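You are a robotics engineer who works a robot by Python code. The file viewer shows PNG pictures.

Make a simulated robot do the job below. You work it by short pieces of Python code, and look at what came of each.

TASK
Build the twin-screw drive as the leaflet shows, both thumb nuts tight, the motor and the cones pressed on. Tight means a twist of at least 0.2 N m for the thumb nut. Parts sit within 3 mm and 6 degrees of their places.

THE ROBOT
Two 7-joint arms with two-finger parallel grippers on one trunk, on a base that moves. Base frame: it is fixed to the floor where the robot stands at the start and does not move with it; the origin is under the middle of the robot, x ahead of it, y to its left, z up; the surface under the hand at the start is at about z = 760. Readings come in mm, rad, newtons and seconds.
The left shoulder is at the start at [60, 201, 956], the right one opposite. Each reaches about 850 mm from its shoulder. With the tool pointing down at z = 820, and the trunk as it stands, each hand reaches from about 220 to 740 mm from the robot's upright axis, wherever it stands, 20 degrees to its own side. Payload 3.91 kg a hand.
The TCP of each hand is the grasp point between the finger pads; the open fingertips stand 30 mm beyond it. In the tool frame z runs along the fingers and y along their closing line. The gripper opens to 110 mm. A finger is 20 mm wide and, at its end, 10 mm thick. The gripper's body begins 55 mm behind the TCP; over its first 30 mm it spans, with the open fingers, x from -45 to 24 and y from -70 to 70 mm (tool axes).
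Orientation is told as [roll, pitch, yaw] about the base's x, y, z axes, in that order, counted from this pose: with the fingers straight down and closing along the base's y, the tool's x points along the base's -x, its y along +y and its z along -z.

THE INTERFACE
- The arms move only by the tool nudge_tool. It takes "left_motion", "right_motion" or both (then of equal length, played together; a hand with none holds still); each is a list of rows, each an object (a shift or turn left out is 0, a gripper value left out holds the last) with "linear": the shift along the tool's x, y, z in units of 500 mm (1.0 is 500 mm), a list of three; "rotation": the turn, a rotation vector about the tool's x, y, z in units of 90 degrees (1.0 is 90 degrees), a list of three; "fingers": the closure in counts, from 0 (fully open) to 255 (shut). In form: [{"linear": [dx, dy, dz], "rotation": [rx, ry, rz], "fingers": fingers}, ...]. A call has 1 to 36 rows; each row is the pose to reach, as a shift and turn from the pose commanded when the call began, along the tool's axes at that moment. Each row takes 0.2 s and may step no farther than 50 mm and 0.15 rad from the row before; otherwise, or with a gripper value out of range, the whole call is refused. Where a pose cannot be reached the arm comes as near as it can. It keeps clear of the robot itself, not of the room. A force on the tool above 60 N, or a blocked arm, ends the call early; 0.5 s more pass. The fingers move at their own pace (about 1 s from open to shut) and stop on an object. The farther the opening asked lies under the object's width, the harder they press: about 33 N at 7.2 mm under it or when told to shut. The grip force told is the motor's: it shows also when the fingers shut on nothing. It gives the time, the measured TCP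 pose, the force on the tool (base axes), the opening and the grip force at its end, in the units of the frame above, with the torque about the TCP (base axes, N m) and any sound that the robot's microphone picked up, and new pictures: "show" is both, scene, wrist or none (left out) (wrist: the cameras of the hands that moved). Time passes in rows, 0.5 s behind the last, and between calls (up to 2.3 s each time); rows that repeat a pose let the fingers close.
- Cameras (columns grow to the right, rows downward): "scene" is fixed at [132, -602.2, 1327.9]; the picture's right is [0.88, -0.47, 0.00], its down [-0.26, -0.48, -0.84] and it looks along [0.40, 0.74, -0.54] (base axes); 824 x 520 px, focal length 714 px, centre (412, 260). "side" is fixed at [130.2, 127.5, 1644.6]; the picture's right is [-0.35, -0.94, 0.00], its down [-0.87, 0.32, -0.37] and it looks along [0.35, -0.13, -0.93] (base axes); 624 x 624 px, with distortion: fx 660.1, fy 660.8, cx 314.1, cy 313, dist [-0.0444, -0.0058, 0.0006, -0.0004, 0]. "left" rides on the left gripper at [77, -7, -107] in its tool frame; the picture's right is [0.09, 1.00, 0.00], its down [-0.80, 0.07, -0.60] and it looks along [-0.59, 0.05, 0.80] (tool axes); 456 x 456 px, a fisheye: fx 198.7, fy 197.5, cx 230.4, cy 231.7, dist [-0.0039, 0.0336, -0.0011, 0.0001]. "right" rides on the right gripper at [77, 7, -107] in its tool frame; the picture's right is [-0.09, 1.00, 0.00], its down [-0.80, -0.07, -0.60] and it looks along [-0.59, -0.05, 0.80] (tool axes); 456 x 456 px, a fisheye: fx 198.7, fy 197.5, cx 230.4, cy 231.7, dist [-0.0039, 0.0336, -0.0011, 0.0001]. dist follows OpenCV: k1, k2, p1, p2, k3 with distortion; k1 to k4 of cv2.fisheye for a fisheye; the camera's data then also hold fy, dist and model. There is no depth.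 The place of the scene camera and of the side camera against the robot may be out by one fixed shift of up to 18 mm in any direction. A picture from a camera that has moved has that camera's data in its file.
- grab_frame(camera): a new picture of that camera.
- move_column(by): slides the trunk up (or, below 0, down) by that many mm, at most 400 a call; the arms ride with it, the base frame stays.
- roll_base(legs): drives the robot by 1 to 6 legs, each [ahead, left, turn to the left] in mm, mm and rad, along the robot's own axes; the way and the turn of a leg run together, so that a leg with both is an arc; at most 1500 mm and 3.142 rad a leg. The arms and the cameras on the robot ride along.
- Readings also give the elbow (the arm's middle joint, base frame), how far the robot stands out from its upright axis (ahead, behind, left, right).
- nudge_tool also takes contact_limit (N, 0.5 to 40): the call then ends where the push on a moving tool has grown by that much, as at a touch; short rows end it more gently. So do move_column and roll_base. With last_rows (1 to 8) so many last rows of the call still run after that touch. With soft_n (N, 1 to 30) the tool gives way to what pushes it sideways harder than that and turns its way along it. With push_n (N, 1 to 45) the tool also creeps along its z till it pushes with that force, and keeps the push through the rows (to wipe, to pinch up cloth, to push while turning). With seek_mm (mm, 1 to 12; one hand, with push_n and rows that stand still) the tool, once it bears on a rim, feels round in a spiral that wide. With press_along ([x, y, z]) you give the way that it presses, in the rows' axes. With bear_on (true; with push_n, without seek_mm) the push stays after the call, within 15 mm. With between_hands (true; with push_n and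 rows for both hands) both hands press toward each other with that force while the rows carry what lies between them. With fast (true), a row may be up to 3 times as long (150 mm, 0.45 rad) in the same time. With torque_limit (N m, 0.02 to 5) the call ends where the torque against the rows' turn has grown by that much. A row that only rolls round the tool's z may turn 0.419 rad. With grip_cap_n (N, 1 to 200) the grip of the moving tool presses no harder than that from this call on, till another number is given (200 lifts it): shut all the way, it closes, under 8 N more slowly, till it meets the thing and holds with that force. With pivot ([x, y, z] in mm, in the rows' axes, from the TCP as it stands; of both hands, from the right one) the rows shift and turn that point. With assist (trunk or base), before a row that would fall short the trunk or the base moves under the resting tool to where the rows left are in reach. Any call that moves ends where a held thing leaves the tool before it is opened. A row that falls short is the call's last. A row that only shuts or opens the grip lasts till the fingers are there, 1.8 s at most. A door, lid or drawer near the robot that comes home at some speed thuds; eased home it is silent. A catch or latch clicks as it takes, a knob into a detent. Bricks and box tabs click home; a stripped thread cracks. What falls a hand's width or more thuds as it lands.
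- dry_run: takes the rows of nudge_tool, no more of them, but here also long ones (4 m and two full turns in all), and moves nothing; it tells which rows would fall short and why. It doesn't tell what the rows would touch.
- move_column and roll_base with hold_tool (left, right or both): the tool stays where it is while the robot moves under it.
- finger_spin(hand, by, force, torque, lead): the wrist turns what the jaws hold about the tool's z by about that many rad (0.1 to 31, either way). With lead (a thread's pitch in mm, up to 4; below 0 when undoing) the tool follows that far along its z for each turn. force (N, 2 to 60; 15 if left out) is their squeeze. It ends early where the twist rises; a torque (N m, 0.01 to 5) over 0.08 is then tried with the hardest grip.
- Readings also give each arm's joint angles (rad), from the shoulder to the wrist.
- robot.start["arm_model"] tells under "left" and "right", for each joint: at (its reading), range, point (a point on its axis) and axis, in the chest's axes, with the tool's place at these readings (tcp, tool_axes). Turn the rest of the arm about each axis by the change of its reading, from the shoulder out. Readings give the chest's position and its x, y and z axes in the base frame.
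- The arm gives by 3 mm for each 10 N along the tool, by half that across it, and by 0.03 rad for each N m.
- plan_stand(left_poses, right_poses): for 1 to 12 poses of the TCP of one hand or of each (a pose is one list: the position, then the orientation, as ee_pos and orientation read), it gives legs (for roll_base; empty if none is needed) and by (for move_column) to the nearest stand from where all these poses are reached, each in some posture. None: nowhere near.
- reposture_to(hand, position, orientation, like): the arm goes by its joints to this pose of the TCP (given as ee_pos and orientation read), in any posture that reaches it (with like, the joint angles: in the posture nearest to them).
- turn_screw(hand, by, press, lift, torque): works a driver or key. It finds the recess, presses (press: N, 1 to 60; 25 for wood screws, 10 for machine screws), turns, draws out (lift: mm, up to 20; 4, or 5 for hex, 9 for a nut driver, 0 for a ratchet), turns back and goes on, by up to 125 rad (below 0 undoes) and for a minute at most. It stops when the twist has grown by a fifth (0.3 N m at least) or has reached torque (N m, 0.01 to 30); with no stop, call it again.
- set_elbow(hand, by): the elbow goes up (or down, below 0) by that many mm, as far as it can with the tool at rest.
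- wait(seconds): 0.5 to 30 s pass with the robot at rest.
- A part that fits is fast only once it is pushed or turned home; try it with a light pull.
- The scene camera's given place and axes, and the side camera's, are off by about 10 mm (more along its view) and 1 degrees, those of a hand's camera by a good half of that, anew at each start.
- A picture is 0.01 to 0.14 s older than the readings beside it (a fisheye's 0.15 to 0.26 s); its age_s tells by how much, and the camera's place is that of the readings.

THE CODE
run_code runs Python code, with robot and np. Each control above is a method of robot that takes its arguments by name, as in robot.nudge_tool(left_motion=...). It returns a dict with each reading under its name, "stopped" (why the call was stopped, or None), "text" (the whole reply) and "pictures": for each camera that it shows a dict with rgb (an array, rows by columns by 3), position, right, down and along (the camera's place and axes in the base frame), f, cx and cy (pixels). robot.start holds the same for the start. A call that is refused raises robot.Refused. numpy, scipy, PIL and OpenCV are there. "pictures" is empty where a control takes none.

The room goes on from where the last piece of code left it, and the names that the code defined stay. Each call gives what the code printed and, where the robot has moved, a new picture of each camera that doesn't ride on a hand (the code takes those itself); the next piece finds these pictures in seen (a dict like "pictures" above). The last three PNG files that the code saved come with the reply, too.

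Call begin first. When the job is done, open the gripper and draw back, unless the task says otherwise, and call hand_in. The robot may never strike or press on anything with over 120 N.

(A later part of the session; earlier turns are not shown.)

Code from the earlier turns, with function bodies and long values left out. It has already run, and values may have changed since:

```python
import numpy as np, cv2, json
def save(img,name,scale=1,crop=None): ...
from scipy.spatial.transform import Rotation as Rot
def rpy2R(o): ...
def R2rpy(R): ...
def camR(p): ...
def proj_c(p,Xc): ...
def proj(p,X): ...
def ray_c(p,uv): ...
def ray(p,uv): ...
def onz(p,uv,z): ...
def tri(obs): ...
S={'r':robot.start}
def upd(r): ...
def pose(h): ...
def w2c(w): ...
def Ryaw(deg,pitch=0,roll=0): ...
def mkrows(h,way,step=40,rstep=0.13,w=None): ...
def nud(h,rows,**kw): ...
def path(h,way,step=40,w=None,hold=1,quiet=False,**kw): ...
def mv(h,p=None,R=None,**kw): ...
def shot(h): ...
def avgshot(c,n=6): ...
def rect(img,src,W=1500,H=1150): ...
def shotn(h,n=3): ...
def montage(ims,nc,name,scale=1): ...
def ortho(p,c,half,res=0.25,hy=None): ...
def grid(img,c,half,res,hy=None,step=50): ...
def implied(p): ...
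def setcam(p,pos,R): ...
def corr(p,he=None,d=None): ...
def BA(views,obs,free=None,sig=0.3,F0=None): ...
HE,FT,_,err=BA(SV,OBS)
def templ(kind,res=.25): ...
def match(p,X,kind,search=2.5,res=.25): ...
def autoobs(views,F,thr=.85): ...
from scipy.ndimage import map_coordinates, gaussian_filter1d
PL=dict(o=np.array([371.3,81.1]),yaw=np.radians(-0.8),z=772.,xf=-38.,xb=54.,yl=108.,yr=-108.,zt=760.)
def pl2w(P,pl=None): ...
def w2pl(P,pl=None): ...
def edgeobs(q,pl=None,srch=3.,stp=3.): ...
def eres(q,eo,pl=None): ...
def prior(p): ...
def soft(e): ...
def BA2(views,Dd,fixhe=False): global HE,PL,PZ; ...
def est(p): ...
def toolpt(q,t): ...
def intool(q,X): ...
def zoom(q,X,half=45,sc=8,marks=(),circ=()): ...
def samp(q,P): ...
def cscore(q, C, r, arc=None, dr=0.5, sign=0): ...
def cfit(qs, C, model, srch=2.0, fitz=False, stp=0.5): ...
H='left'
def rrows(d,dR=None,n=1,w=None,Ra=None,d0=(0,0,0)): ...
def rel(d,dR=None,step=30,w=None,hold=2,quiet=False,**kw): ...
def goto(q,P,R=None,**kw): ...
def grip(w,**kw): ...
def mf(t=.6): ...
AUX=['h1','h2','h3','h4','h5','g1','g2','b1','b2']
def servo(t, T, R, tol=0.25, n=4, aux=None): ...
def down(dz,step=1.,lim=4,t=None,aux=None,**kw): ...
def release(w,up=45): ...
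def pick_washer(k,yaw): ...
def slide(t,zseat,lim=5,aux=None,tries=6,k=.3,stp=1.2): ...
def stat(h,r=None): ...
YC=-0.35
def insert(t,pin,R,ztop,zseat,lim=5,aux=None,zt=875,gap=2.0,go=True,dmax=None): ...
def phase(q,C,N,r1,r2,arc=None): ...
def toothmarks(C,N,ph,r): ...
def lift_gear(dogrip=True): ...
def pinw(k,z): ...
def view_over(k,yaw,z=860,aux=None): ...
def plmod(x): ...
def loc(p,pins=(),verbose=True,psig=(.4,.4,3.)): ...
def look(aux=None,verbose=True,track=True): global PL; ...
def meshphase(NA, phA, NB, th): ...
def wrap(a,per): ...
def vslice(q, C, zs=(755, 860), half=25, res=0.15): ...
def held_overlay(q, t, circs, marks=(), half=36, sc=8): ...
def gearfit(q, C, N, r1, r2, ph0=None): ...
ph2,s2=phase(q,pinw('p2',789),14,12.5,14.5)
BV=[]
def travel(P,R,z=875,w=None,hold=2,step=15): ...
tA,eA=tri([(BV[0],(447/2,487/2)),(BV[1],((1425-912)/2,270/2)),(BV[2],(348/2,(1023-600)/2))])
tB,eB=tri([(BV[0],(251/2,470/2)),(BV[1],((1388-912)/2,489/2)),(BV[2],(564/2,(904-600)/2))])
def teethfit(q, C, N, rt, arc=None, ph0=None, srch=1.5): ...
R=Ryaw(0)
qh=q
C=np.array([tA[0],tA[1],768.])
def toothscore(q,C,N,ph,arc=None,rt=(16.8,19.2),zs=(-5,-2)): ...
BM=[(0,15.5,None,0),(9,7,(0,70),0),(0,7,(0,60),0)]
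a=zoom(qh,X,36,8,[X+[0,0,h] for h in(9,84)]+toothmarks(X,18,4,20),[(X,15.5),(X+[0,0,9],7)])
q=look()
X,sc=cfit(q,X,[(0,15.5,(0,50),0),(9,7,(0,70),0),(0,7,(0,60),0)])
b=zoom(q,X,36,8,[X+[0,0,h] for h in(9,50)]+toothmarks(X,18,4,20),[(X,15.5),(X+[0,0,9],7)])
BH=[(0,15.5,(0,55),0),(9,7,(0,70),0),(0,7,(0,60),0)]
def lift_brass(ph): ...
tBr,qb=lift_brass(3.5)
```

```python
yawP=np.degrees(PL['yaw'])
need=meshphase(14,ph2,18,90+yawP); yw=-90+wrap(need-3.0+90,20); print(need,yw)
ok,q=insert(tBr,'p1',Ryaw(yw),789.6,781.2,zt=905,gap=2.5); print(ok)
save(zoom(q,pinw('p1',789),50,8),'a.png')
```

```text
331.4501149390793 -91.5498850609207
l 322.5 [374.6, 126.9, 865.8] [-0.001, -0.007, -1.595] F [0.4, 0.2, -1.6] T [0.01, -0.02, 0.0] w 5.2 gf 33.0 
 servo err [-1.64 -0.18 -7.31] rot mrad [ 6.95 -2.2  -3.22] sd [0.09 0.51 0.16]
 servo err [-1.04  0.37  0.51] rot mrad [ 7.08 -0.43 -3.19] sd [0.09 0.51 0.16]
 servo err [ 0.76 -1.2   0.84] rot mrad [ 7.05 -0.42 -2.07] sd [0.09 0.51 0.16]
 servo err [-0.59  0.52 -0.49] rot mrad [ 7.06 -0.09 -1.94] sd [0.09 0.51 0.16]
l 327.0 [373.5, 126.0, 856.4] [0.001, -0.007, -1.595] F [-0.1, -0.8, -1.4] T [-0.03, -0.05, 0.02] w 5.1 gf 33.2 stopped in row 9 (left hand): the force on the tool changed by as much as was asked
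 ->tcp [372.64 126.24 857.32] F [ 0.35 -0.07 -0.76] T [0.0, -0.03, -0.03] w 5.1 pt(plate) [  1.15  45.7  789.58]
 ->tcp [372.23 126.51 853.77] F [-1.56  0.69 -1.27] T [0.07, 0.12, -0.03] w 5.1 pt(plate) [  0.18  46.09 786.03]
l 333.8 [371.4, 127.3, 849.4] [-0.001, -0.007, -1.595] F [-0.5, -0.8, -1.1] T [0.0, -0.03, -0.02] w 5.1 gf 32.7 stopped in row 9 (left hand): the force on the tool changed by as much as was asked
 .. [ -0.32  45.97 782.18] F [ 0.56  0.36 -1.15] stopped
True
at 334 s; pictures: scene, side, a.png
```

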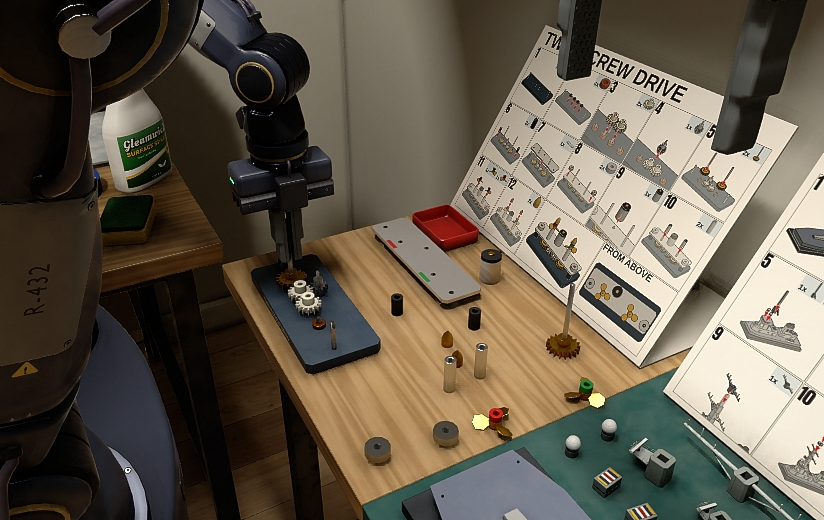

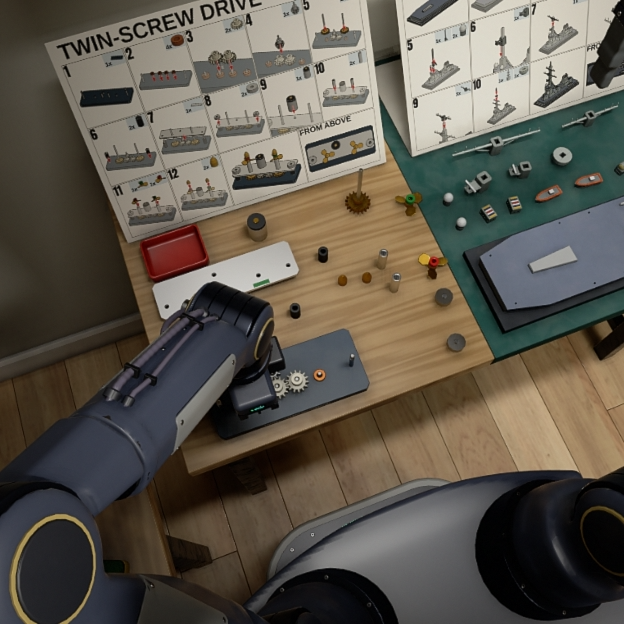

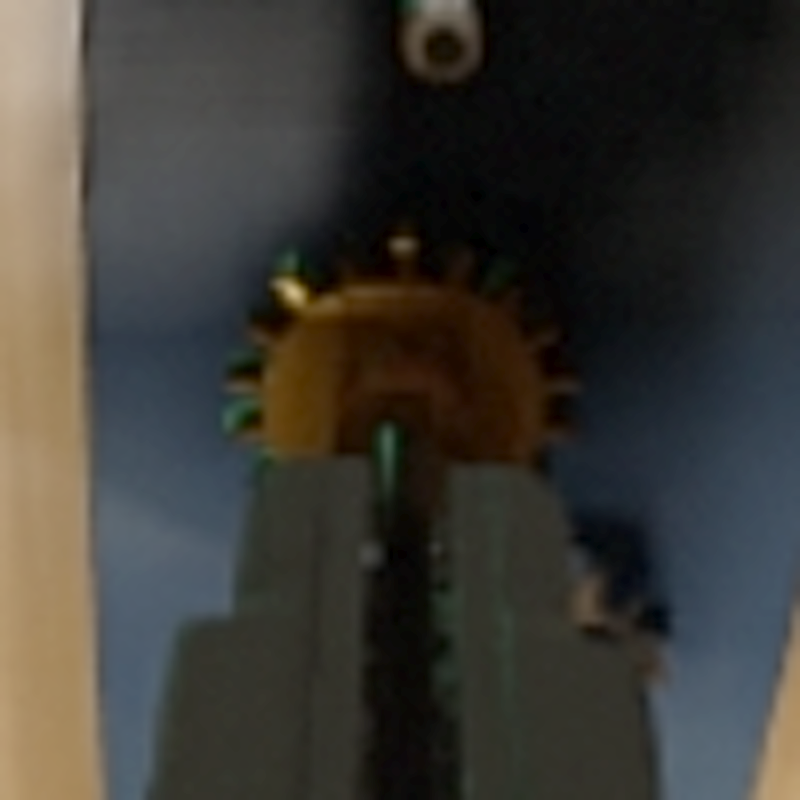

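```python
r,q=down(3,.5,6,t=tBr)
grip(20); rel([0,0,65],step=10,hold=0,contact_limit=5); rel([0,0,15],hold=0)
q=view_over('p2',0,z=925)
ph3,s3=phase(q,pinw('p3',789),14,12.5,14.5); ph2,s2=phase(q,pinw('p2',789),14,12.5,14.5); print(ph3,s3,ph2,s2)
save(zoom(q,pinw('p2',789),50,8),'c.png')
R=Ryaw(0); travel([tB[0],tB[1],895],R,z=925,w=22)
q=look(); X,sc=cfit(q,[tB[0],tB[1],768],BM); print(X,sc)
a=zoom(q,X,36,8,[X+[0,0,h] for h in(9,84)]+toothmarks(X,18,0.4,20),[(X,15.5),(X+[0,0,9],7)])
save(a,'b.png'); print(S['r']['left_elbow'])
```

```text
l 336.2 [371.0, 127.2, 849.4] [-0.001, -0.006, -1.594] F [-0.1, 0.6, -0.9] T [0.02, -0.02, -0.01] w 5.1 gf 33.1 stopped in row 7 (left hand): the force on the tool changed by as much as was asked
 ->tcp [370.8  126.73 849.95] F [ 0.27  0.1  -0.81] T [0.0, -0.02, 0.0] w 5.1 pt(plate) [ -0.41  46.17 782.21]
l 337.4 [371.0, 127.3, 849.0] [-0.003, -0.006, -1.594] F [-0.5, 0.7, 0.1] T [0.04, -0.01, -0.03] w 20.1 gf 0.0 
l 340.4 [371.1, 126.4, 914.7] [-0.003, -0.006, -1.594] F [0.1, -0.3, -0.3] T [-0.04, -0.01, -0.02] w 20.1 gf 0.1 
l 341.1 [370.3, 125.4, 929.4] [-0.001, -0.006, -1.594] F [0.7, -0.1, -0.1] T [0.0, 0.01, 0.01] w 20.1 gf 0.0 
l 345.1 [428.4, 99.9, 923.7] [0.004, -0.002, 0.004] F [-0.1, -1.1, -1.0] T [-0.01, -0.03, -0.01] w 20.1 gf 0.0 
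loc tcp [428.31 100.87 925.71] rpy mrad [ 2.97 -1.67  5.63] dplate [0.83 0.19 2.65] sd [0.14 0.19 0.11] {'xf': 52, 'xb': 65, 'yl': 21, 'yr': 24} ['h1', 'h3', 'h5', 'b1'] rms 0.16
-10.280657278735125 0.6254703675572156 -5.764269992429168 0.4585515088112007
Traceback (most recent call last):
  File "code44", line 7, in <module>
    R=Ryaw(0); travel([tB[0],tB[1],895],R,z=925,w=22)
               ~~~~~~^^^^^^^^^^^^^^^^^^^^^^^^^^^^^^^^
  File "code38", line 13, in travel
    p1,R1=pose(H); assert np.linalg.norm(p1-P1)<8 and Rot.from_matrix(R1@R.T).magnitude()<.05,r['text']
                          ^^^^^^^^^^^^^^^^^^^^^^^^^^^^^^^^^^^^^^^^^^^^^^^^^^^^^^^^^^^^^^^^^^^
AssertionError: time_s: 347.4
left_ee_pos: [605.0, -109.6, 924.1]
left_orientation: [-0.001, 0.002, -0.001]
left_contact_force: [-0.2, 0.1, 0.6]
left_torque: [0.0, -0.01, -0.04]
left_width: 22.3
left_finger_force: 0.0
left_joint angles: [-0.572, 1.459, 0.051, 0.042, -0.349, 1.824, 0.525]
left_elbow: [341.8, 43.6, 1054.7]
left hand out of reach, approached as far as the arm can: row 7 (row 7: joint 4 at its end (1 is at the shoulder); short by 11.0 mm and 0.0 rad)
right_ee_pos: [438.0, -331.1, 1188.0]
right_orientation: [-0.001, 0.003, 0.002]
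right_contact_force: [-0.1, 0.0, -0.4]
right_torque: [0.02, 0.01, 0.04]
right_width: 110.2
right_finger_force: 0.0
right_joint angles: [-0.035, 0.283, 0.075, 0.848, -0.412, 2.016, -0.07]
right_elbow: [155.6, -311.0, 1259.8]
left joints allow a turn about the tool's z of: [3.491, -2.443]
trunk travel left (down, up): [-401.0, 189.0]
robot x, y, heading: [2.2, -0.0, -0.001]
stands out: [657.0, 287.0, 296.0, 401.0]
chest position: [2.0, -0.6, 955.0]
chest axes: [[1.0, 0.0, -0.0022], [0.0, 1.0, 0.0011], [0.0022, -0.0011, 1.0]]
at 347 s; pictures: scene, side, c.png
```

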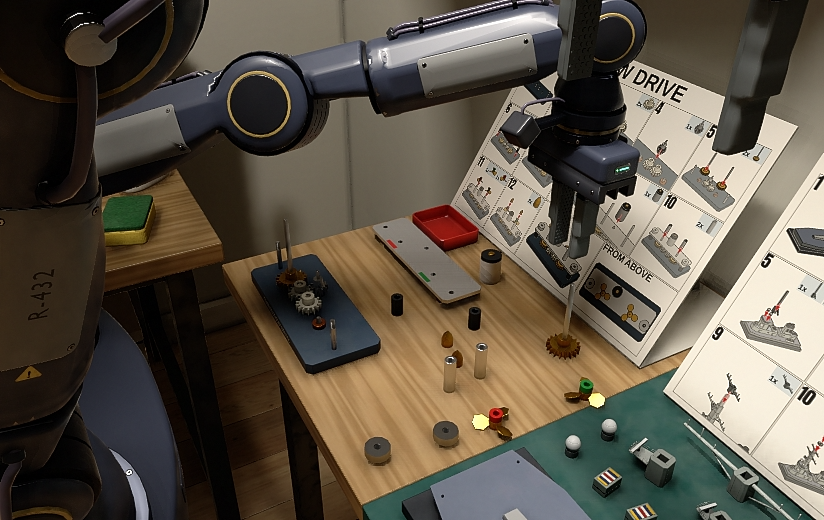

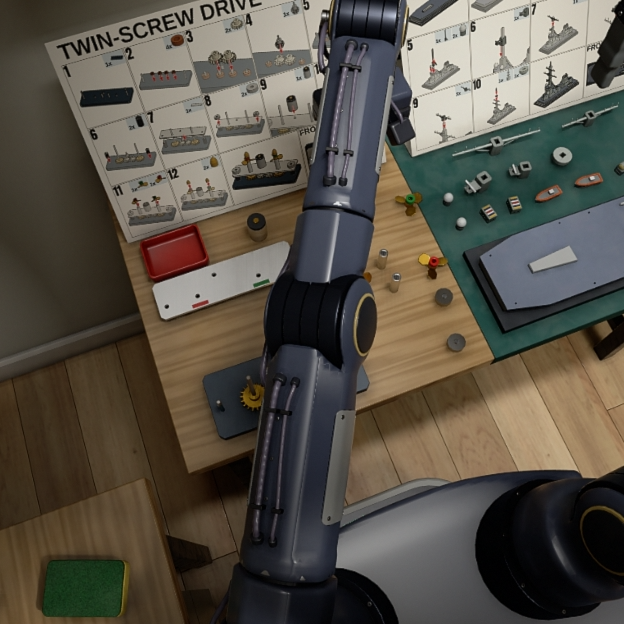

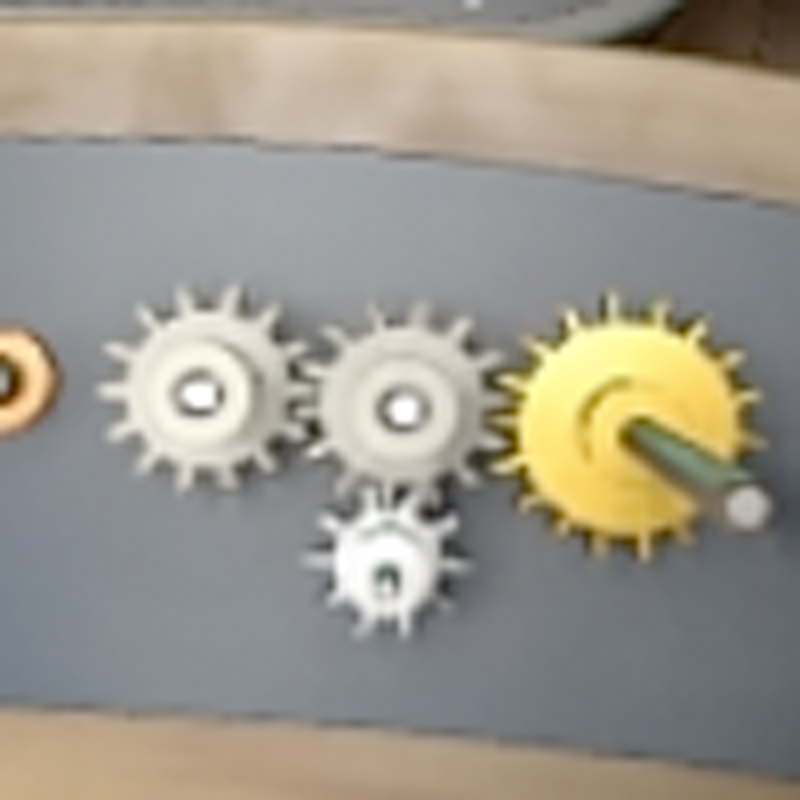

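```python
r=rel([-60,35,0]); 
r=upd(robot.move_column(by=90)); stat(H); print(r['chest position'],r['left_elbow'])
rows=mkrows(H,[([tB[0],tB[1],895],Ryaw(0),45),([tB[0],tB[1],826],Ryaw(0),45)])
print(robot.dry_run(left_motion=rows)['text'])
```

```text
l 349.4 [543.9, -74.1, 925.2] [-0.001, 0.002, -0.001] F [0.5, -0.1, 0.0] T [-0.01, -0.03, -0.05] w 22.3 gf 0.2 
l 351.1 [544.6, -74.0, 1014.4] [-0.001, 0.002, 0.001] F [0.5, 0.7, 0.2] T [0.0, 0.01, 0.0] w 22.3 gf 0.0 
[2.9, -1.2, 1044.2] [302.9, 124.0, 1263.9]
every row is in reach
at 351 s; pictures: scene, side
```

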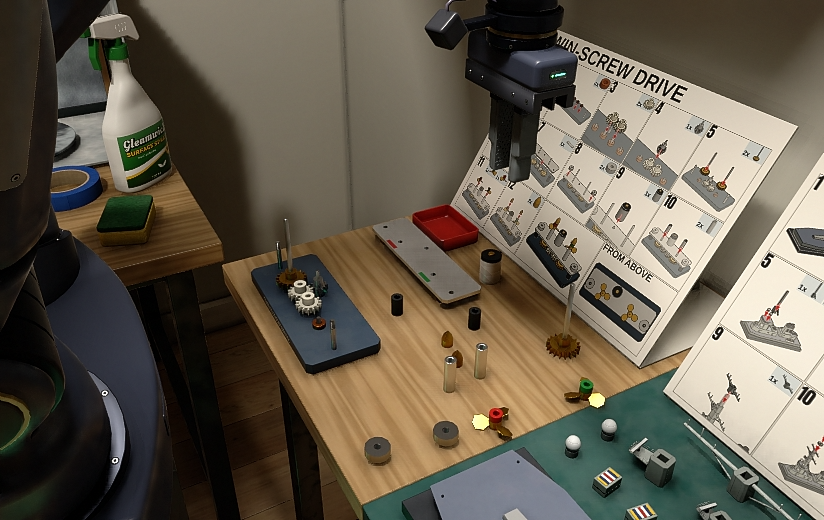

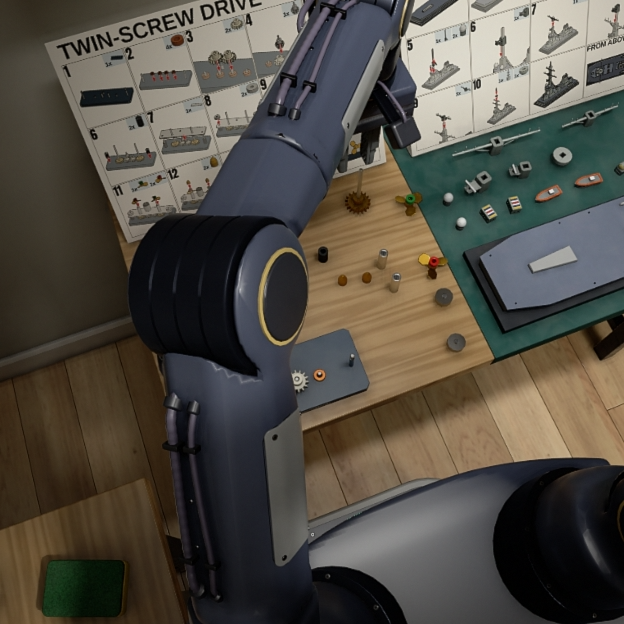

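```python
R=Ryaw(0); mv(H,[580,-100,915],R,hold=0); mv(H,[tB[0],tB[1],897],R,hold=2,step=15)
q=look(); X,sc=cfit(q,[tB[0],tB[1],768],BM); print(X,sc,intool(q,X))
a=zoom(q,X,36,8,[X+[0,0,h] for h in(9,84)]+toothmarks(X,18,0.4,20),[(X,15.5),(X+[0,0,9],7)])
assert np.linalg.norm(X[:2]-tB[:2])<2.5
r=goto(q,[X[0],X[1],826],R,step=12,contact_limit=3)
q=look(); X,sc=cfit(q,X,BH); print(X,sc,intool(q,X),teethfit(q,X-[0,0,4],18,(17.3,19.3),arc=(0,60)))
b=zoom(q,X,36,8,[X+[0,0,h] for h in(9,50)]+toothmarks(X,18,.4,20),[(X,15.5),(X+[0,0,9],7)])
montage([a,b],2,'a.png'); print(S['r']['left_elbow'],S['r']['left_joint angles'])
```

```text
l 352.2 [579.7, -100.7, 914.8] [-0.001, 0.002, -0.001] F [0.5, 0.7, -0.9] T [-0.01, 0.0, -0.01] w 22.3 gf 0.1 
l 353.4 [613.0, -118.3, 896.7] [-0.001, 0.004, -0.001] F [-0.2, 0.4, 0.3] T [0.01, 0.01, 0.0] w 22.3 gf 0.1 
loc tcp [ 612.53 -117.93  895.78] rpy mrad [-2.81  4.53  2.61] dplate [0. 0. 0.] sd [0.77 0.87 0.43] {'xf': 0, 'xb': 0, 'yl': 0, 'yr': 0} ['h1', 'h2', 'h3', 'h4', 'h5', 'b1', 'b2'] rms 0.00
[ 612.35 -119.32  768.  ] 2.707051912943522 [ -0.39  -1.02 127.78]
l 356.7 [612.8, -120.1, 828.6] [0.006, -0.005, 0.001] F [-0.6, -0.4, 0.5] T [0.01, -0.03, -0.01] w 22.3 gf 0.2 
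loc tcp [ 612.29 -118.95  828.16] rpy mrad [ 3.74 -5.78 -0.7 ] dplate [0. 0. 0.] sd [0.8  0.94 0.46] {'xf': 0, 'xb': 0, 'yl': 0, 'yr': 0} ['h3', 'h4', 'h5'] rms 0.00
[ 611.23 -119.65  768.  ] 1.8061213493347168 [ 1.41 -0.93 60.15] (np.float64(-0.16125475038248796), np.float64(0.3267740100982533))
[358.5, 54.2, 1102.0] [-0.483, 1.559, 0.063, 0.421, -0.386, 1.347, 0.611]
at 357 s; pictures: scene, side, a.png
```

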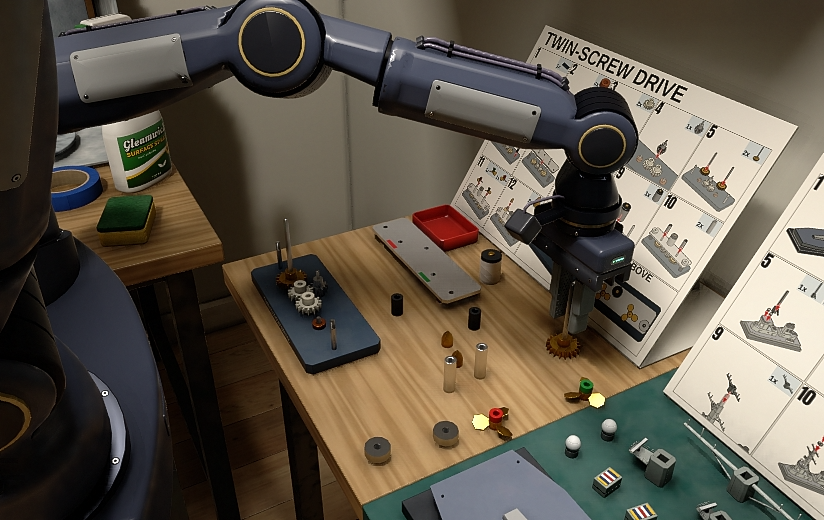

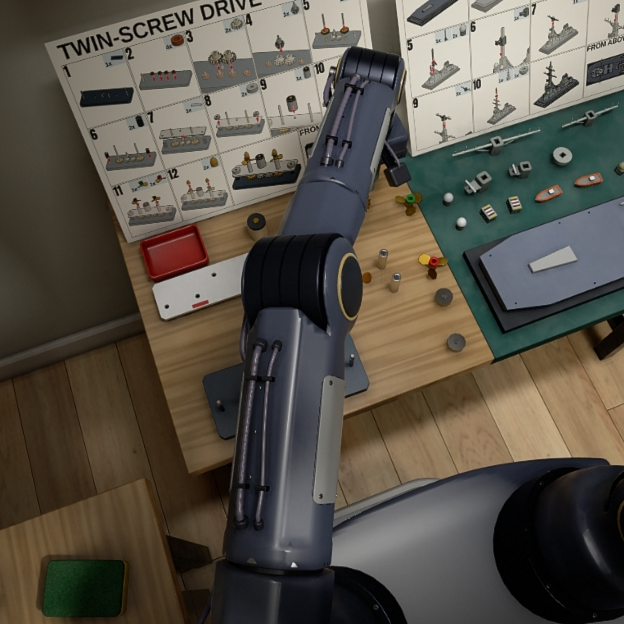

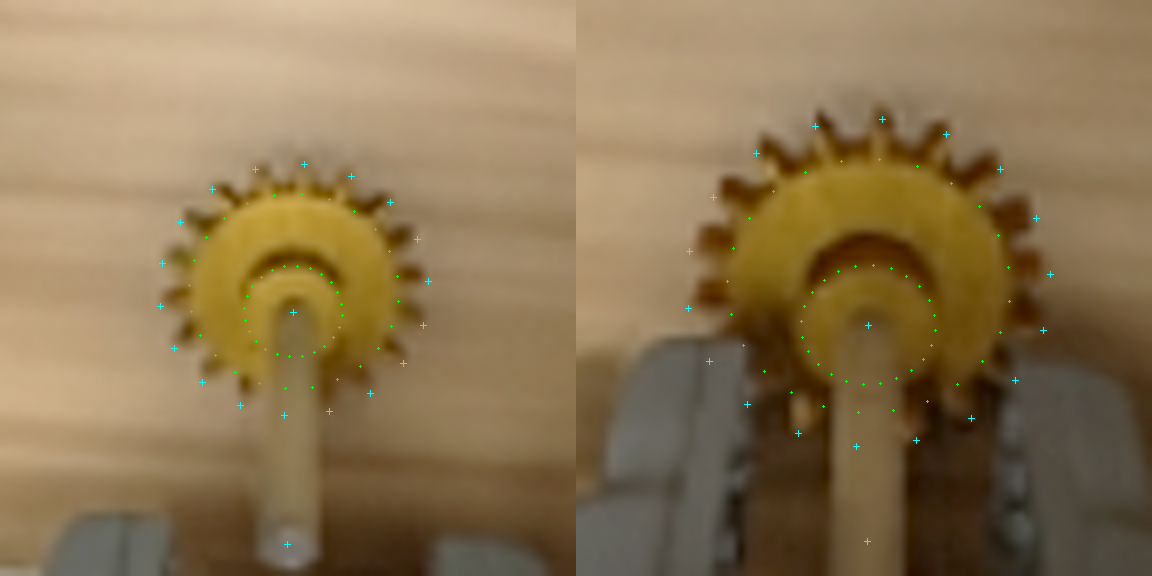

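```python
def servo(t,T,R,tol=.3,n=4,aux=None):
    for it in range(n+1):
        q=look(aux,verbose=False); e=np.array(T() if callable(T) else T)-toolpt(q,t); er=Rot.from_matrix(R@q['iR'].T).as_rotvec()
        print(' servo err',e,'rot mrad',er*1e3,'sd',q['sd'])
        if (np.hypot(*e[:2])<tol and abs(e[2])<1) or it==n: break
        userot=np.linalg.norm(er)>.006 and it<2
        d=e+((q['iR']-R)@np.array(t) if userot else 0)
        if it>0: d=d*[.7,.7,1 if abs(d[2])>.8 else 0]
        rel(d,er if userot else None,step=10,hold=2,quiet=True)
    return q
def insert(t,pin,R,ztop,zseat,lim=5,aux=None,zt=875,gap=2.0,go=True):
    TT=lambda: pinw(pin,ztop)
    if go: travel(TT()+[0,0,9]-R@t,R,z=zt)
    q=servo(t,lambda: TT()+[0,0,gap],R,aux=aux,tol=.35,n=3)
    r,q=down(4.5+gap,.7,lim,t=t,aux=aux)
    for i in range(3):
        if toolpt(q,t)[2]<ztop-3.5: break
        e=(TT()-toolpt(q,t))*[1,1,0]; F=mf()*[1,1,0]
        rel(np.clip(e+F*.25,-1.2,1.2)+[0,0,.3],hold=1,quiet=True)
        r,q=down(4,.7,lim,t=t,aux=aux)
    if toolpt(q,t)[2]>ztop-3: print('not entered'); return False,q
    if zseat is None: return True,q
    return slide(t,zseat,lim,aux)
rel([-1,-.5,-1],dR=[-.003,.005,0],hold=2)
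tBr,qb=lift_brass(0.)
yawP=np.degrees(PL['yaw'])
need=meshphase(14,-10.3,18,-90+yawP); yw=-90+wrap(need-0.+90,20); print(need,yw)
PINV=['sL','sR']
```

```text
l 357.4 [611.8, -121.5, 826.5] [0.006, -0.005, 0.001] F [-0.4, 0.0, -0.3] T [0.0, 0.02, -0.02] w 22.3 gf 0.0 
l 358.7 [612.0, -121.7, 826.6] [0.001, 0.001, -0.002] F [-0.1, -0.1, 0.5] T [0.01, 0.01, 0.0] w 5.3 gf 33.0 
gripped [ 0.66 -0.22 58.9 ] 1.8298852841059368 [ 2.03  2.25 -9.11]
l 360.5 [600.3, -120.8, 898.5] [0.001, 0.001, -0.002] F [-0.1, -0.8, -1.9] T [0.0, -0.02, 0.01] w 5.3 gf 32.3 
lifted [ 0.64 -0.33 58.9 ] 1.6778145631154378 (np.float64(-0.6135701619658254), np.float64(0.25246131634287705)) -0.5221439659454961
16.508742697326554 -83.49125730267345
at 361 s; pictures: scene, side, a.png
```

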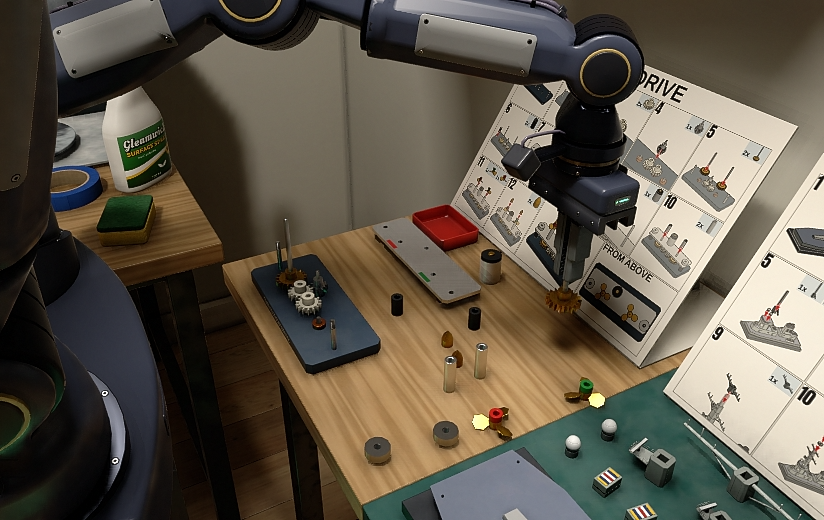

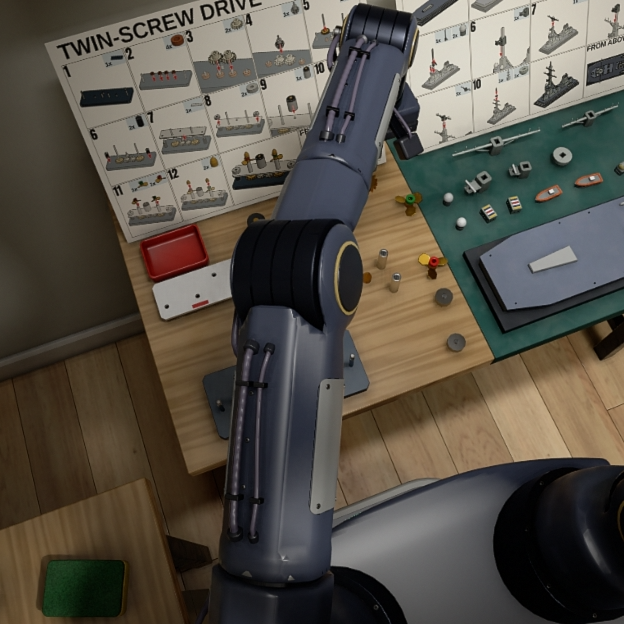

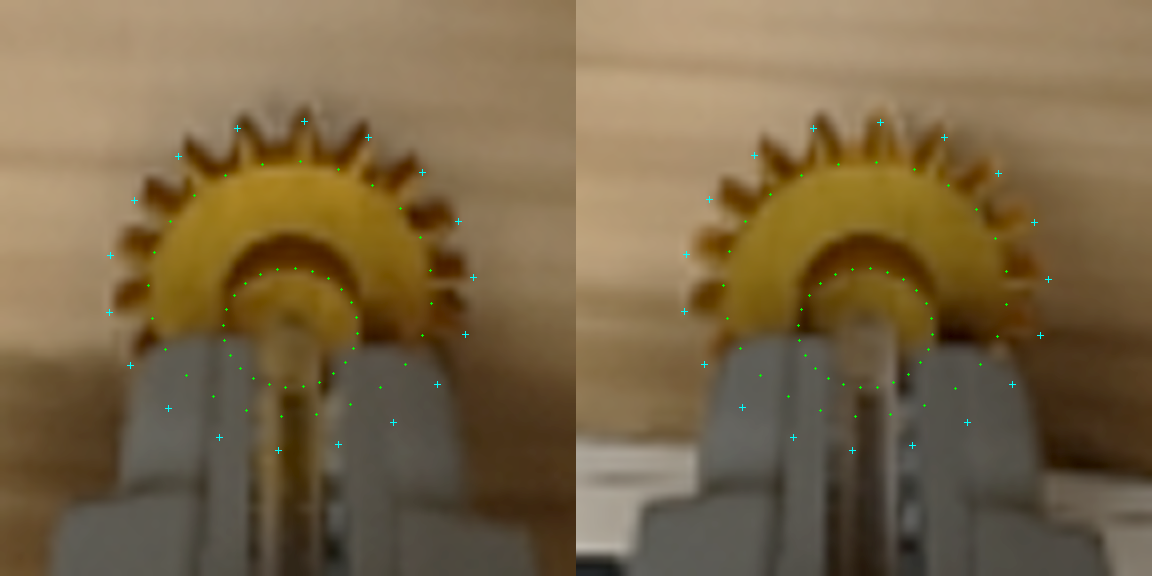

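```python
assert 4<S['r']['left_width']<7 and abs(tBr[0])<2.5 and abs(tBr[1]-YC)<.8
mv(H,[520,-60,910],Ryaw(-20),hold=0)
ok,q=insert(tBr,'p4',Ryaw(yw),789.6,781.8,zt=905,gap=2.5); print(ok)
save(zoom(q,pinw('p4',789),50,8),'a.png')
```

```text
l 361.6 [519.7, -59.2, 909.0] [0.002, -0.006, -0.354] F [-0.9, 0.4, -0.6] T [0.03, -0.02, 0.01] w 5.3 gf 32.6 
l 364.8 [372.1, 32.8, 863.8] [0.0, -0.002, -1.455] F [-0.3, 0.5, -0.7] T [0.02, 0.0, -0.03] w 5.3 gf 32.8 
 servo err [-1.46  1.53 -5.8 ] rot mrad [ 3.1  -0.87 -1.9 ] sd [0.08 0.17 0.14]
 servo err [ 0.3   0.41 -0.27] rot mrad [ 2.64 -0.54 -2.88] sd [0.08 0.18 0.14]
 servo err [ 0.14 -0.52 -0.29] rot mrad [ 2.86 -0.26 -2.3 ] sd [0.08 0.17 0.14]
 servo err [-0.83 -0.02 -0.65] rot mrad [ 2.92 -0.77 -2.97] sd [0.08 0.17 0.14]
 ->tcp [370.65  34.72 853.06] F [-1.72  1.59 -0.46] T [0.13, 0.16, 0.0] w 5.3 pt(plate) [  0.07 -45.45 786.16]
 ->tcp [370.06  34.23 849.6 ] F [-1.48  3.08  0.79] T [0.19, 0.04, -0.01] w 5.3 pt(plate) [ -0.06 -45.7  782.7 ]
l 375.2 [370.1, 33.9, 849.7] [0.001, 0.005, -1.454] F [-0.6, 0.9, -1.3] T [0.01, 0.01, -0.02] w 5.3 gf 33.1 stopped in row 5 (left hand): the force on the tool changed by as much as was asked
 .. [ -0.18 -45.61 782.94] F [ 0.02  0.54 -0.74] stopped
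True
at 376 s; pictures: scene, side, a.png
```

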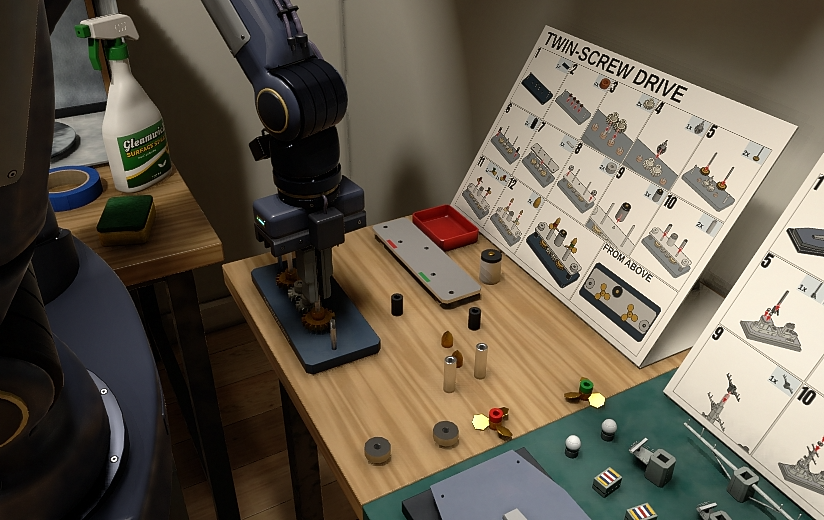

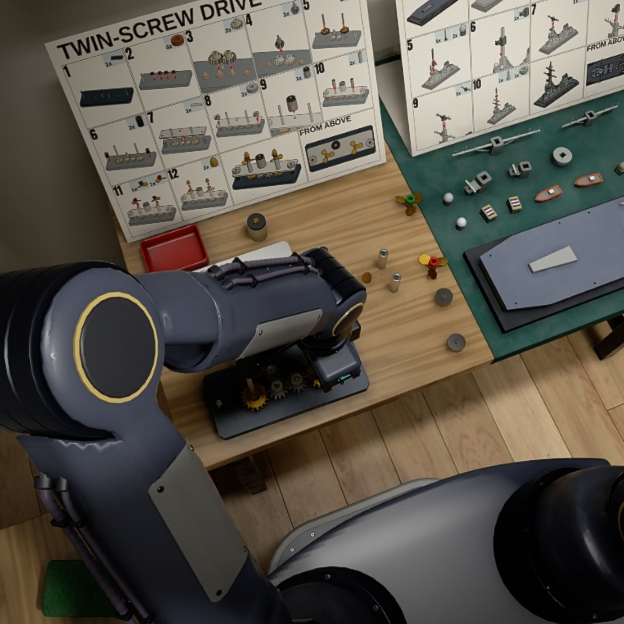

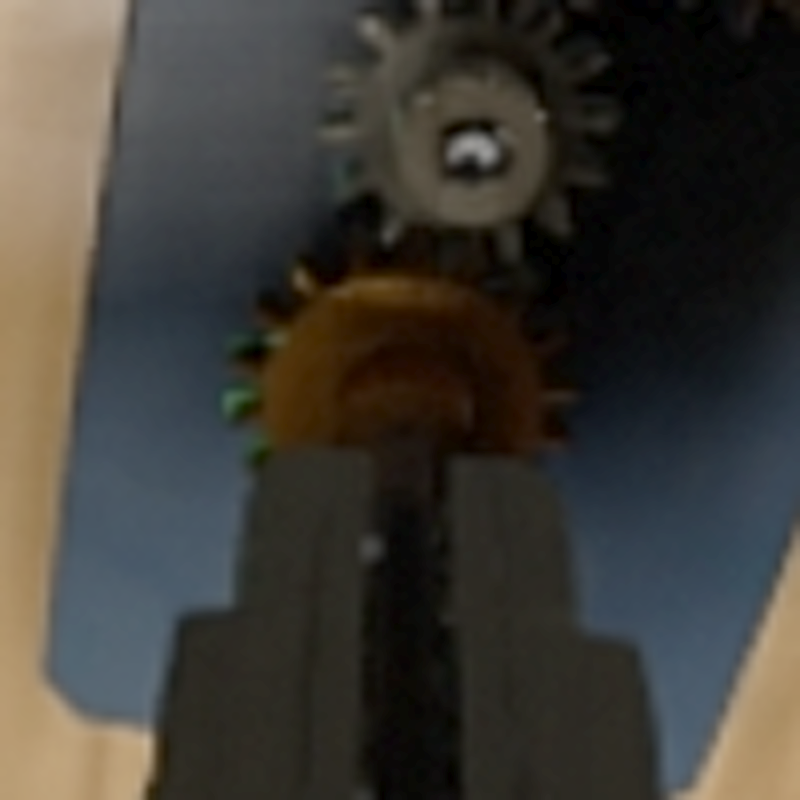

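```python
grip(20); rel([0,0,65],step=10,hold=0,contact_limit=5); rel([0,0,15],hold=0)
GV=[]
q=view_over('p3',0,z=925); GV.append(q)
save(zoom(q,pinw('p3',789),70,6),'c.png')
travel([372,81,930],Ryaw(-90),z=930); GV.append(look())
travel([372,81,930],Ryaw(90),z=930); GV.append(look())
travel([372,81,930],Ryaw(0),z=930); GV.append(look())
montage([ortho(v,pinw(k,874),12,.1) for k in('p1','p4') for v in GV],4,'a.png')
sc_=avgshot('scene',3); save(sc_,'b.png',6,(245,205,390,380))
```

```text
l 376.6 [370.5, 33.8, 850.1] [0.001, 0.005, -1.454] F [0.0, -0.3, 0.2] T [0.03, -0.04, 0.0] w 20.5 gf 0.1 
l 379.7 [369.8, 33.9, 916.2] [0.001, 0.005, -1.454] F [0.4, -0.3, -0.4] T [-0.03, -0.04, -0.02] w 20.5 gf 0.1 
l 380.3 [369.4, 31.5, 930.1] [0.001, 0.005, -1.454] F [0.8, 0.0, 0.6] T [-0.04, 0.0, 0.0] w 20.5 gf 0.1 
l 383.9 [428.5, 72.3, 924.7] [0.002, -0.002, -0.008] F [-0.4, 0.1, 0.1] T [-0.02, -0.02, 0.01] w 20.5 gf 0.1 
loc tcp [428.52  72.13 924.71] rpy mrad [ 0.59 -1.5  -6.4 ] dplate [0.42 0.41 0.35] sd [0.15 0.19 0.12] {'xf': 51, 'xb': 66, 'yl': 24, 'yr': 22} ['h1', 'h4', 'b1'] rms 0.19
l 388.3 [371.6, 81.4, 930.4] [-0.003, -0.004, -1.572] F [0.8, 0.5, -0.4] T [0.01, 0.0, 0.02] w 20.5 gf 0.1 
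loc tcp [371.86  82.62 930.14] rpy mrad [   -3.07    -4.78 -1573.34] dplate [-0.3  -0.65  1.12] sd [0.15 0.2  0.18] {'xf': 29, 'xb': 32, 'yl': 10, 'yr': 10} ['sL', 'h1', 'h2', 'h3', 'h4', 'h5'] rms 0.20
l 395.0 [369.9, 79.8, 929.3] [-0.006, -0.003, 1.571] F [-0.8, -0.5, 0.4] T [-0.03, 0.0, 0.0] w 20.5 gf 0.0 
loc tcp [370.2   79.4  929.46] rpy mrad [  -3.29   -0.72 1573.97] dplate [-0.02 -0.11  0.37] sd [0.16 0.16 0.21] {'xf': 47, 'xb': 32, 'yl': 0, 'yr': 25} ['sR', 'h1', 'h2', 'h3', 'h4', 'h5', 'b1', 'b2'] rms 0.14
l 398.7 [372.7, 81.9, 931.1] [-0.004, -0.001, 0.0] F [-0.6, -0.2, 0.0] T [0.03, 0.0, 0.02] w 20.5 gf 0.1 
loc tcp [372.08  82.18 930.24] rpy mrad [-4.27 -0.14  1.55] dplate [-0.04  0.15  0.69] sd [0.23 0.22 0.18] {'xf': 0, 'xb': 33, 'yl': 9, 'yr': 22} ['h1'] rms 0.22
at 399 s; pictures: scene, side, c.png, a.png, b.png
```

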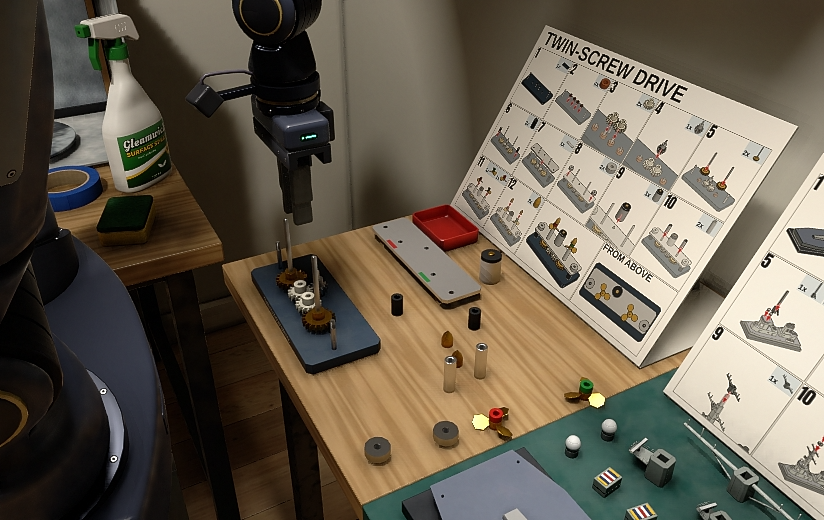

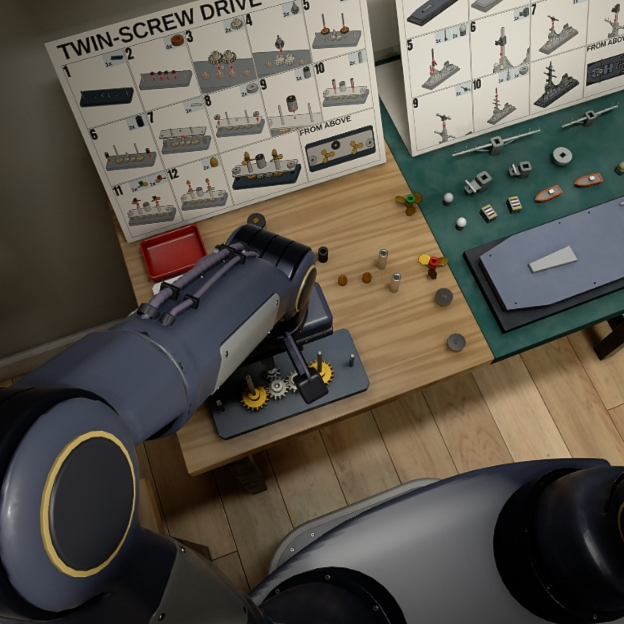

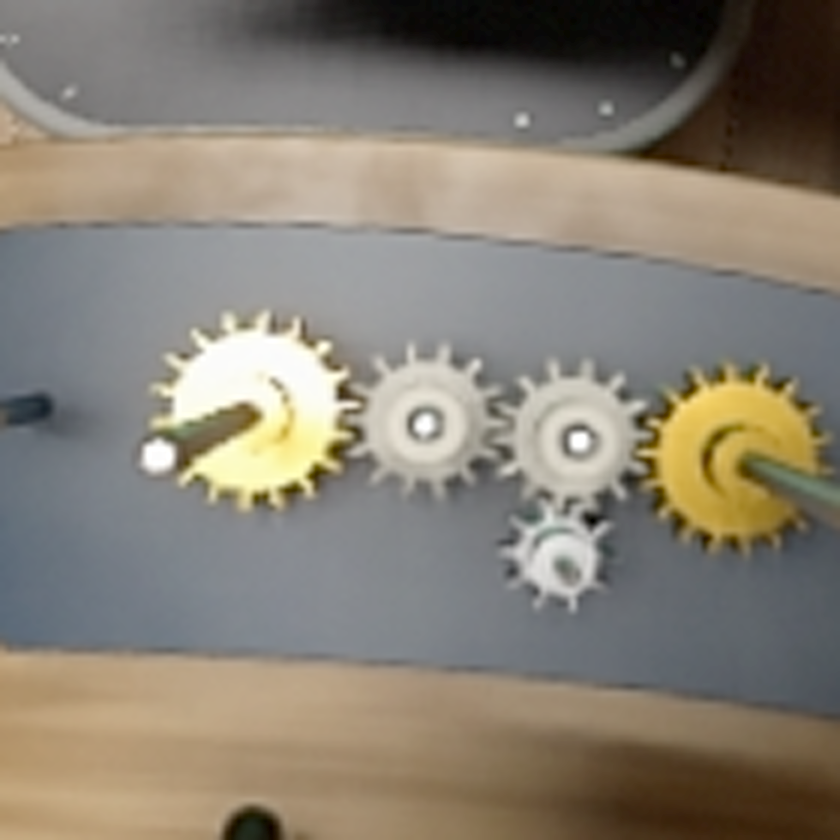

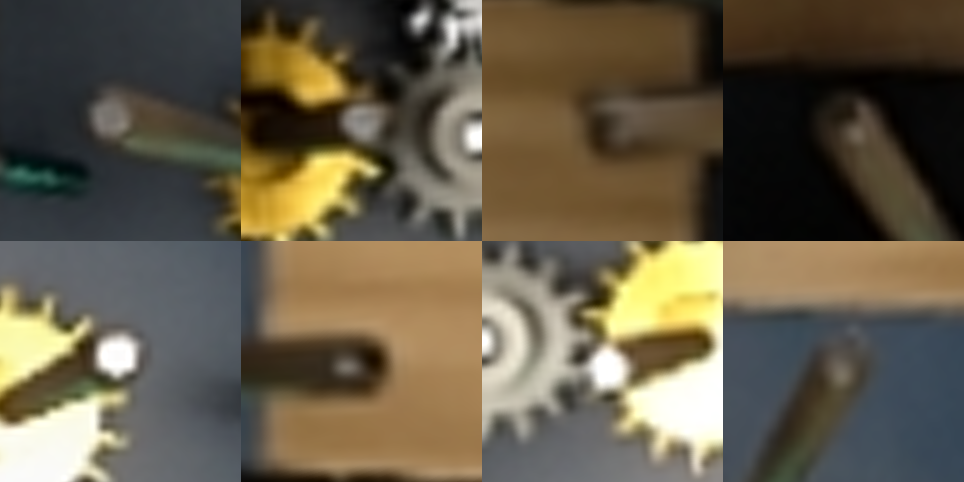

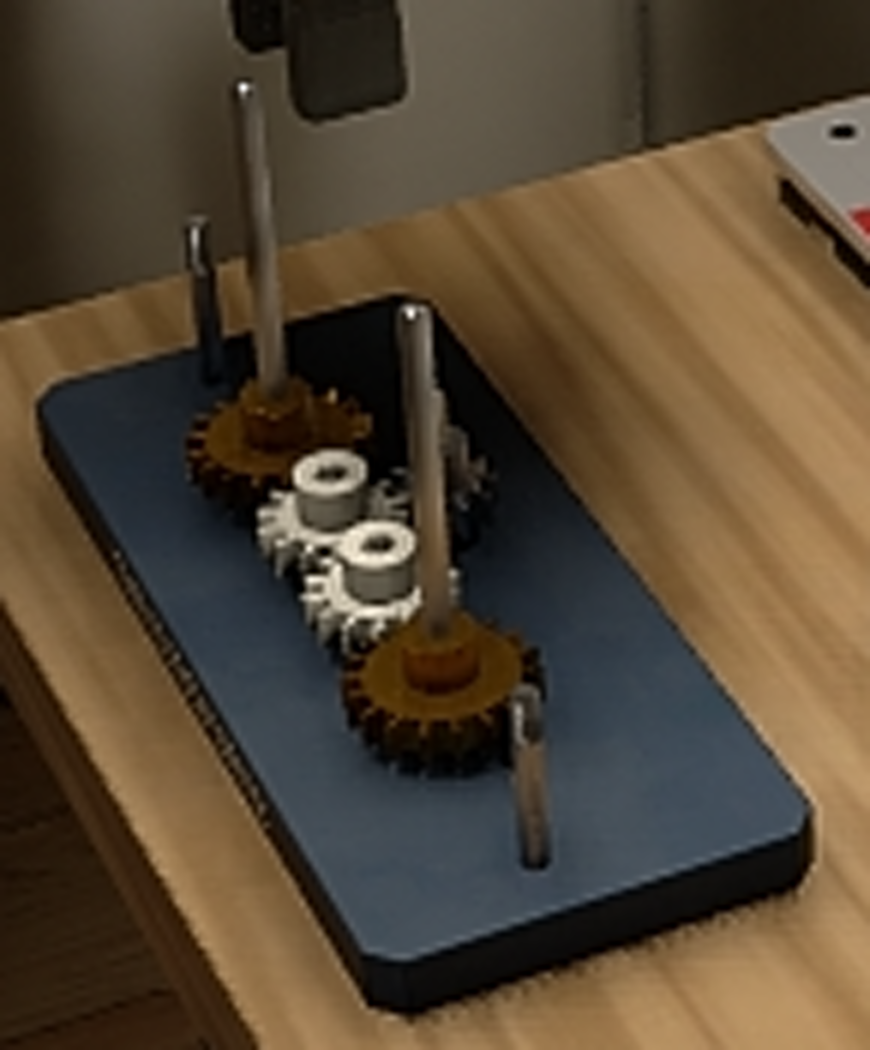

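```python
ZT=935
def pick_cyl(X,model,ztip,yaw,wopen,wexp,circ,cap=20,zhov=None,srch=2.5):
    X=np.array(X,float); R=Ryaw(yaw); zhov=zhov or X[2]+50
    travel([X[0],X[1],zhov],R,z=ZT,w=wopen)
    q=look(); X1,sc=cfit(q,X,model,srch=srch); print('seen',X1,X1-X,sc)
    ov=lambda q,X: zoom(q,X,30,7,[X],[(X+[0,0,h],rr) for h,rr in circ])
    a=ov(q,X1); save(a,'b.png')
    assert np.linalg.norm(X1-X)<2.5
    r=goto(q,X1*[1,1,0]+[0,0,ztip+30]-R@[0,YC,0],R,step=8,contact_limit=3); assert not r['stopped']
    q=look(verbose=False); X2,sc=cfit(q,X1,model,srch=1.5); t=intool(q,X2); print('seen',X2,t,sc,q['sd']); b=ov(q,X2)
    if np.hypot(t[0],t[1]-YC)>.8: rel(q['iR']@[t[0]*.8,(t[1]-YC)*.8,0],hold=2,quiet=True)
    r=grip(0,grip_cap_n=cap); assert abs(r['left_width']-wexp)<2
    q=look(verbose=False); zb=q['ip'][2]-759.8; print('grip tcp',q['ip'],R2rpy(q['iR'])*1e3,q['sd'])
    X3,sc=cfit(q,X2,model,srch=1.5); t0=intool(q,X3); print('gripped',t0,sc)
    rel([0,0,12],step=6,hold=0,quiet=True); rel([0,0,45],hold=1)
    q=est(shotn(H)); W,sc=cfit(q,toolpt(q,t0),model,srch=1.5); t=intool(q,W); print('in tool',t,sc)
    montage([a,b,ov(q,W)],3,'b.png')
    return np.array([t[0],YC,zb])
for qq in (BV[0],BV[1]): print([(r,round(cscore(qq,FT['b1'],r,dr=.3),2)) for r in np.arange(2.75,8.1,.25).tolist()])
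SM=[(0,7.,(180,100),1),(-24.5,7.,(0,80),1),(0,3.6,None,0)]
tS=pick_cyl(FT['b1'],SM,771,-90,26,13,[(0,7),(0,3.6),(-24.5,7)])
AUX.remove('b1')
```

```text
[(2.75, 1.4), (3.0, 1.69), (3.25, 1.86), (3.5, 1.93), (3.75, 1.97), (4.0, 1.95), (4.25, 1.85), (4.5, 1.69), (4.75, 1.49), (5.0, 1.2), (5.25, 0.86), (5.5, 0.75), (5.75, 0.92), (6.0, 1.14), (6.25, 1.28), (6.5, 1.3), (6.75, 1.38), (7.0, 1.56), (7.25, 1.65), (7.5, 1.62), (7.75, 1.51), (8.0, 1.39)]
[(2.75, 1.22), (3.0, 1.57), (3.25, 1.83), (3.5, 1.95), (3.75, 1.96), (4.0, 1.9), (4.25, 1.81), (4.5, 1.67), (4.75, 1.47), (5.0, 1.21), (5.25, 0.93), (5.5, 0.89), (5.75, 0.99), (6.0, 1.24), (6.25, 1.39), (6.5, 1.36), (6.75, 1.29), (7.0, 1.44), (7.25, 1.61), (7.5, 1.66), (7.75, 1.6), (8.0, 1.46)]
l 404.2 [475.0, 31.0, 834.3] [0.008, 0.001, -1.567] F [0.1, 0.3, -0.2] T [0.0, -0.01, -0.04] w 26.3 gf 0.1 
loc tcp [475.38  31.69 835.74] rpy mrad [    7.33     0.69 -1563.07] dplate [-0.01 -0.21 -1.44] sd [0.25 0.3  0.23] {'xf': 45, 'xb': 0, 'yl': 0, 'yr': 22} ['h2', 'h3', 'h4'] rms 0.22
seen [473.15  32.25 784.36] [-0.01 -0.84  0.  ] 3.756083329518636
l 406.2 [472.6, 33.0, 799.5] [-0.002, -0.008, -1.572] F [0.9, -0.3, 0.3] T [0.04, -0.01, 0.05] w 26.3 gf 0.1 
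seen [473.1   32.14 784.36] [-0.14  0.04 16.28] 3.22394131620725 [0.24 0.3  0.18]
l 407.4 [472.4, 32.8, 800.0] [-0.005, -0.004, -1.576] F [-0.8, 0.0, -0.1] T [0.01, 0.0, 0.0] w 14.0 gf 18.3 
grip tcp [472.37  32.21 800.67] [   -3.3     -3.38 -1573.41] [0.23 0.29 0.16]
gripped [-0.36 -0.23 16.31] 2.3503284007310867
l 409.3 [473.2, 32.6, 857.7] [-0.005, -0.004, -1.574] F [0.0, 0.2, 0.3] T [-0.02, 0.0, 0.03] w 14.0 gf 18.4 
in tool [-0.01 -0.21 16.31] 4.534587383270264
at 409 s; pictures: scene, side, b.png
```

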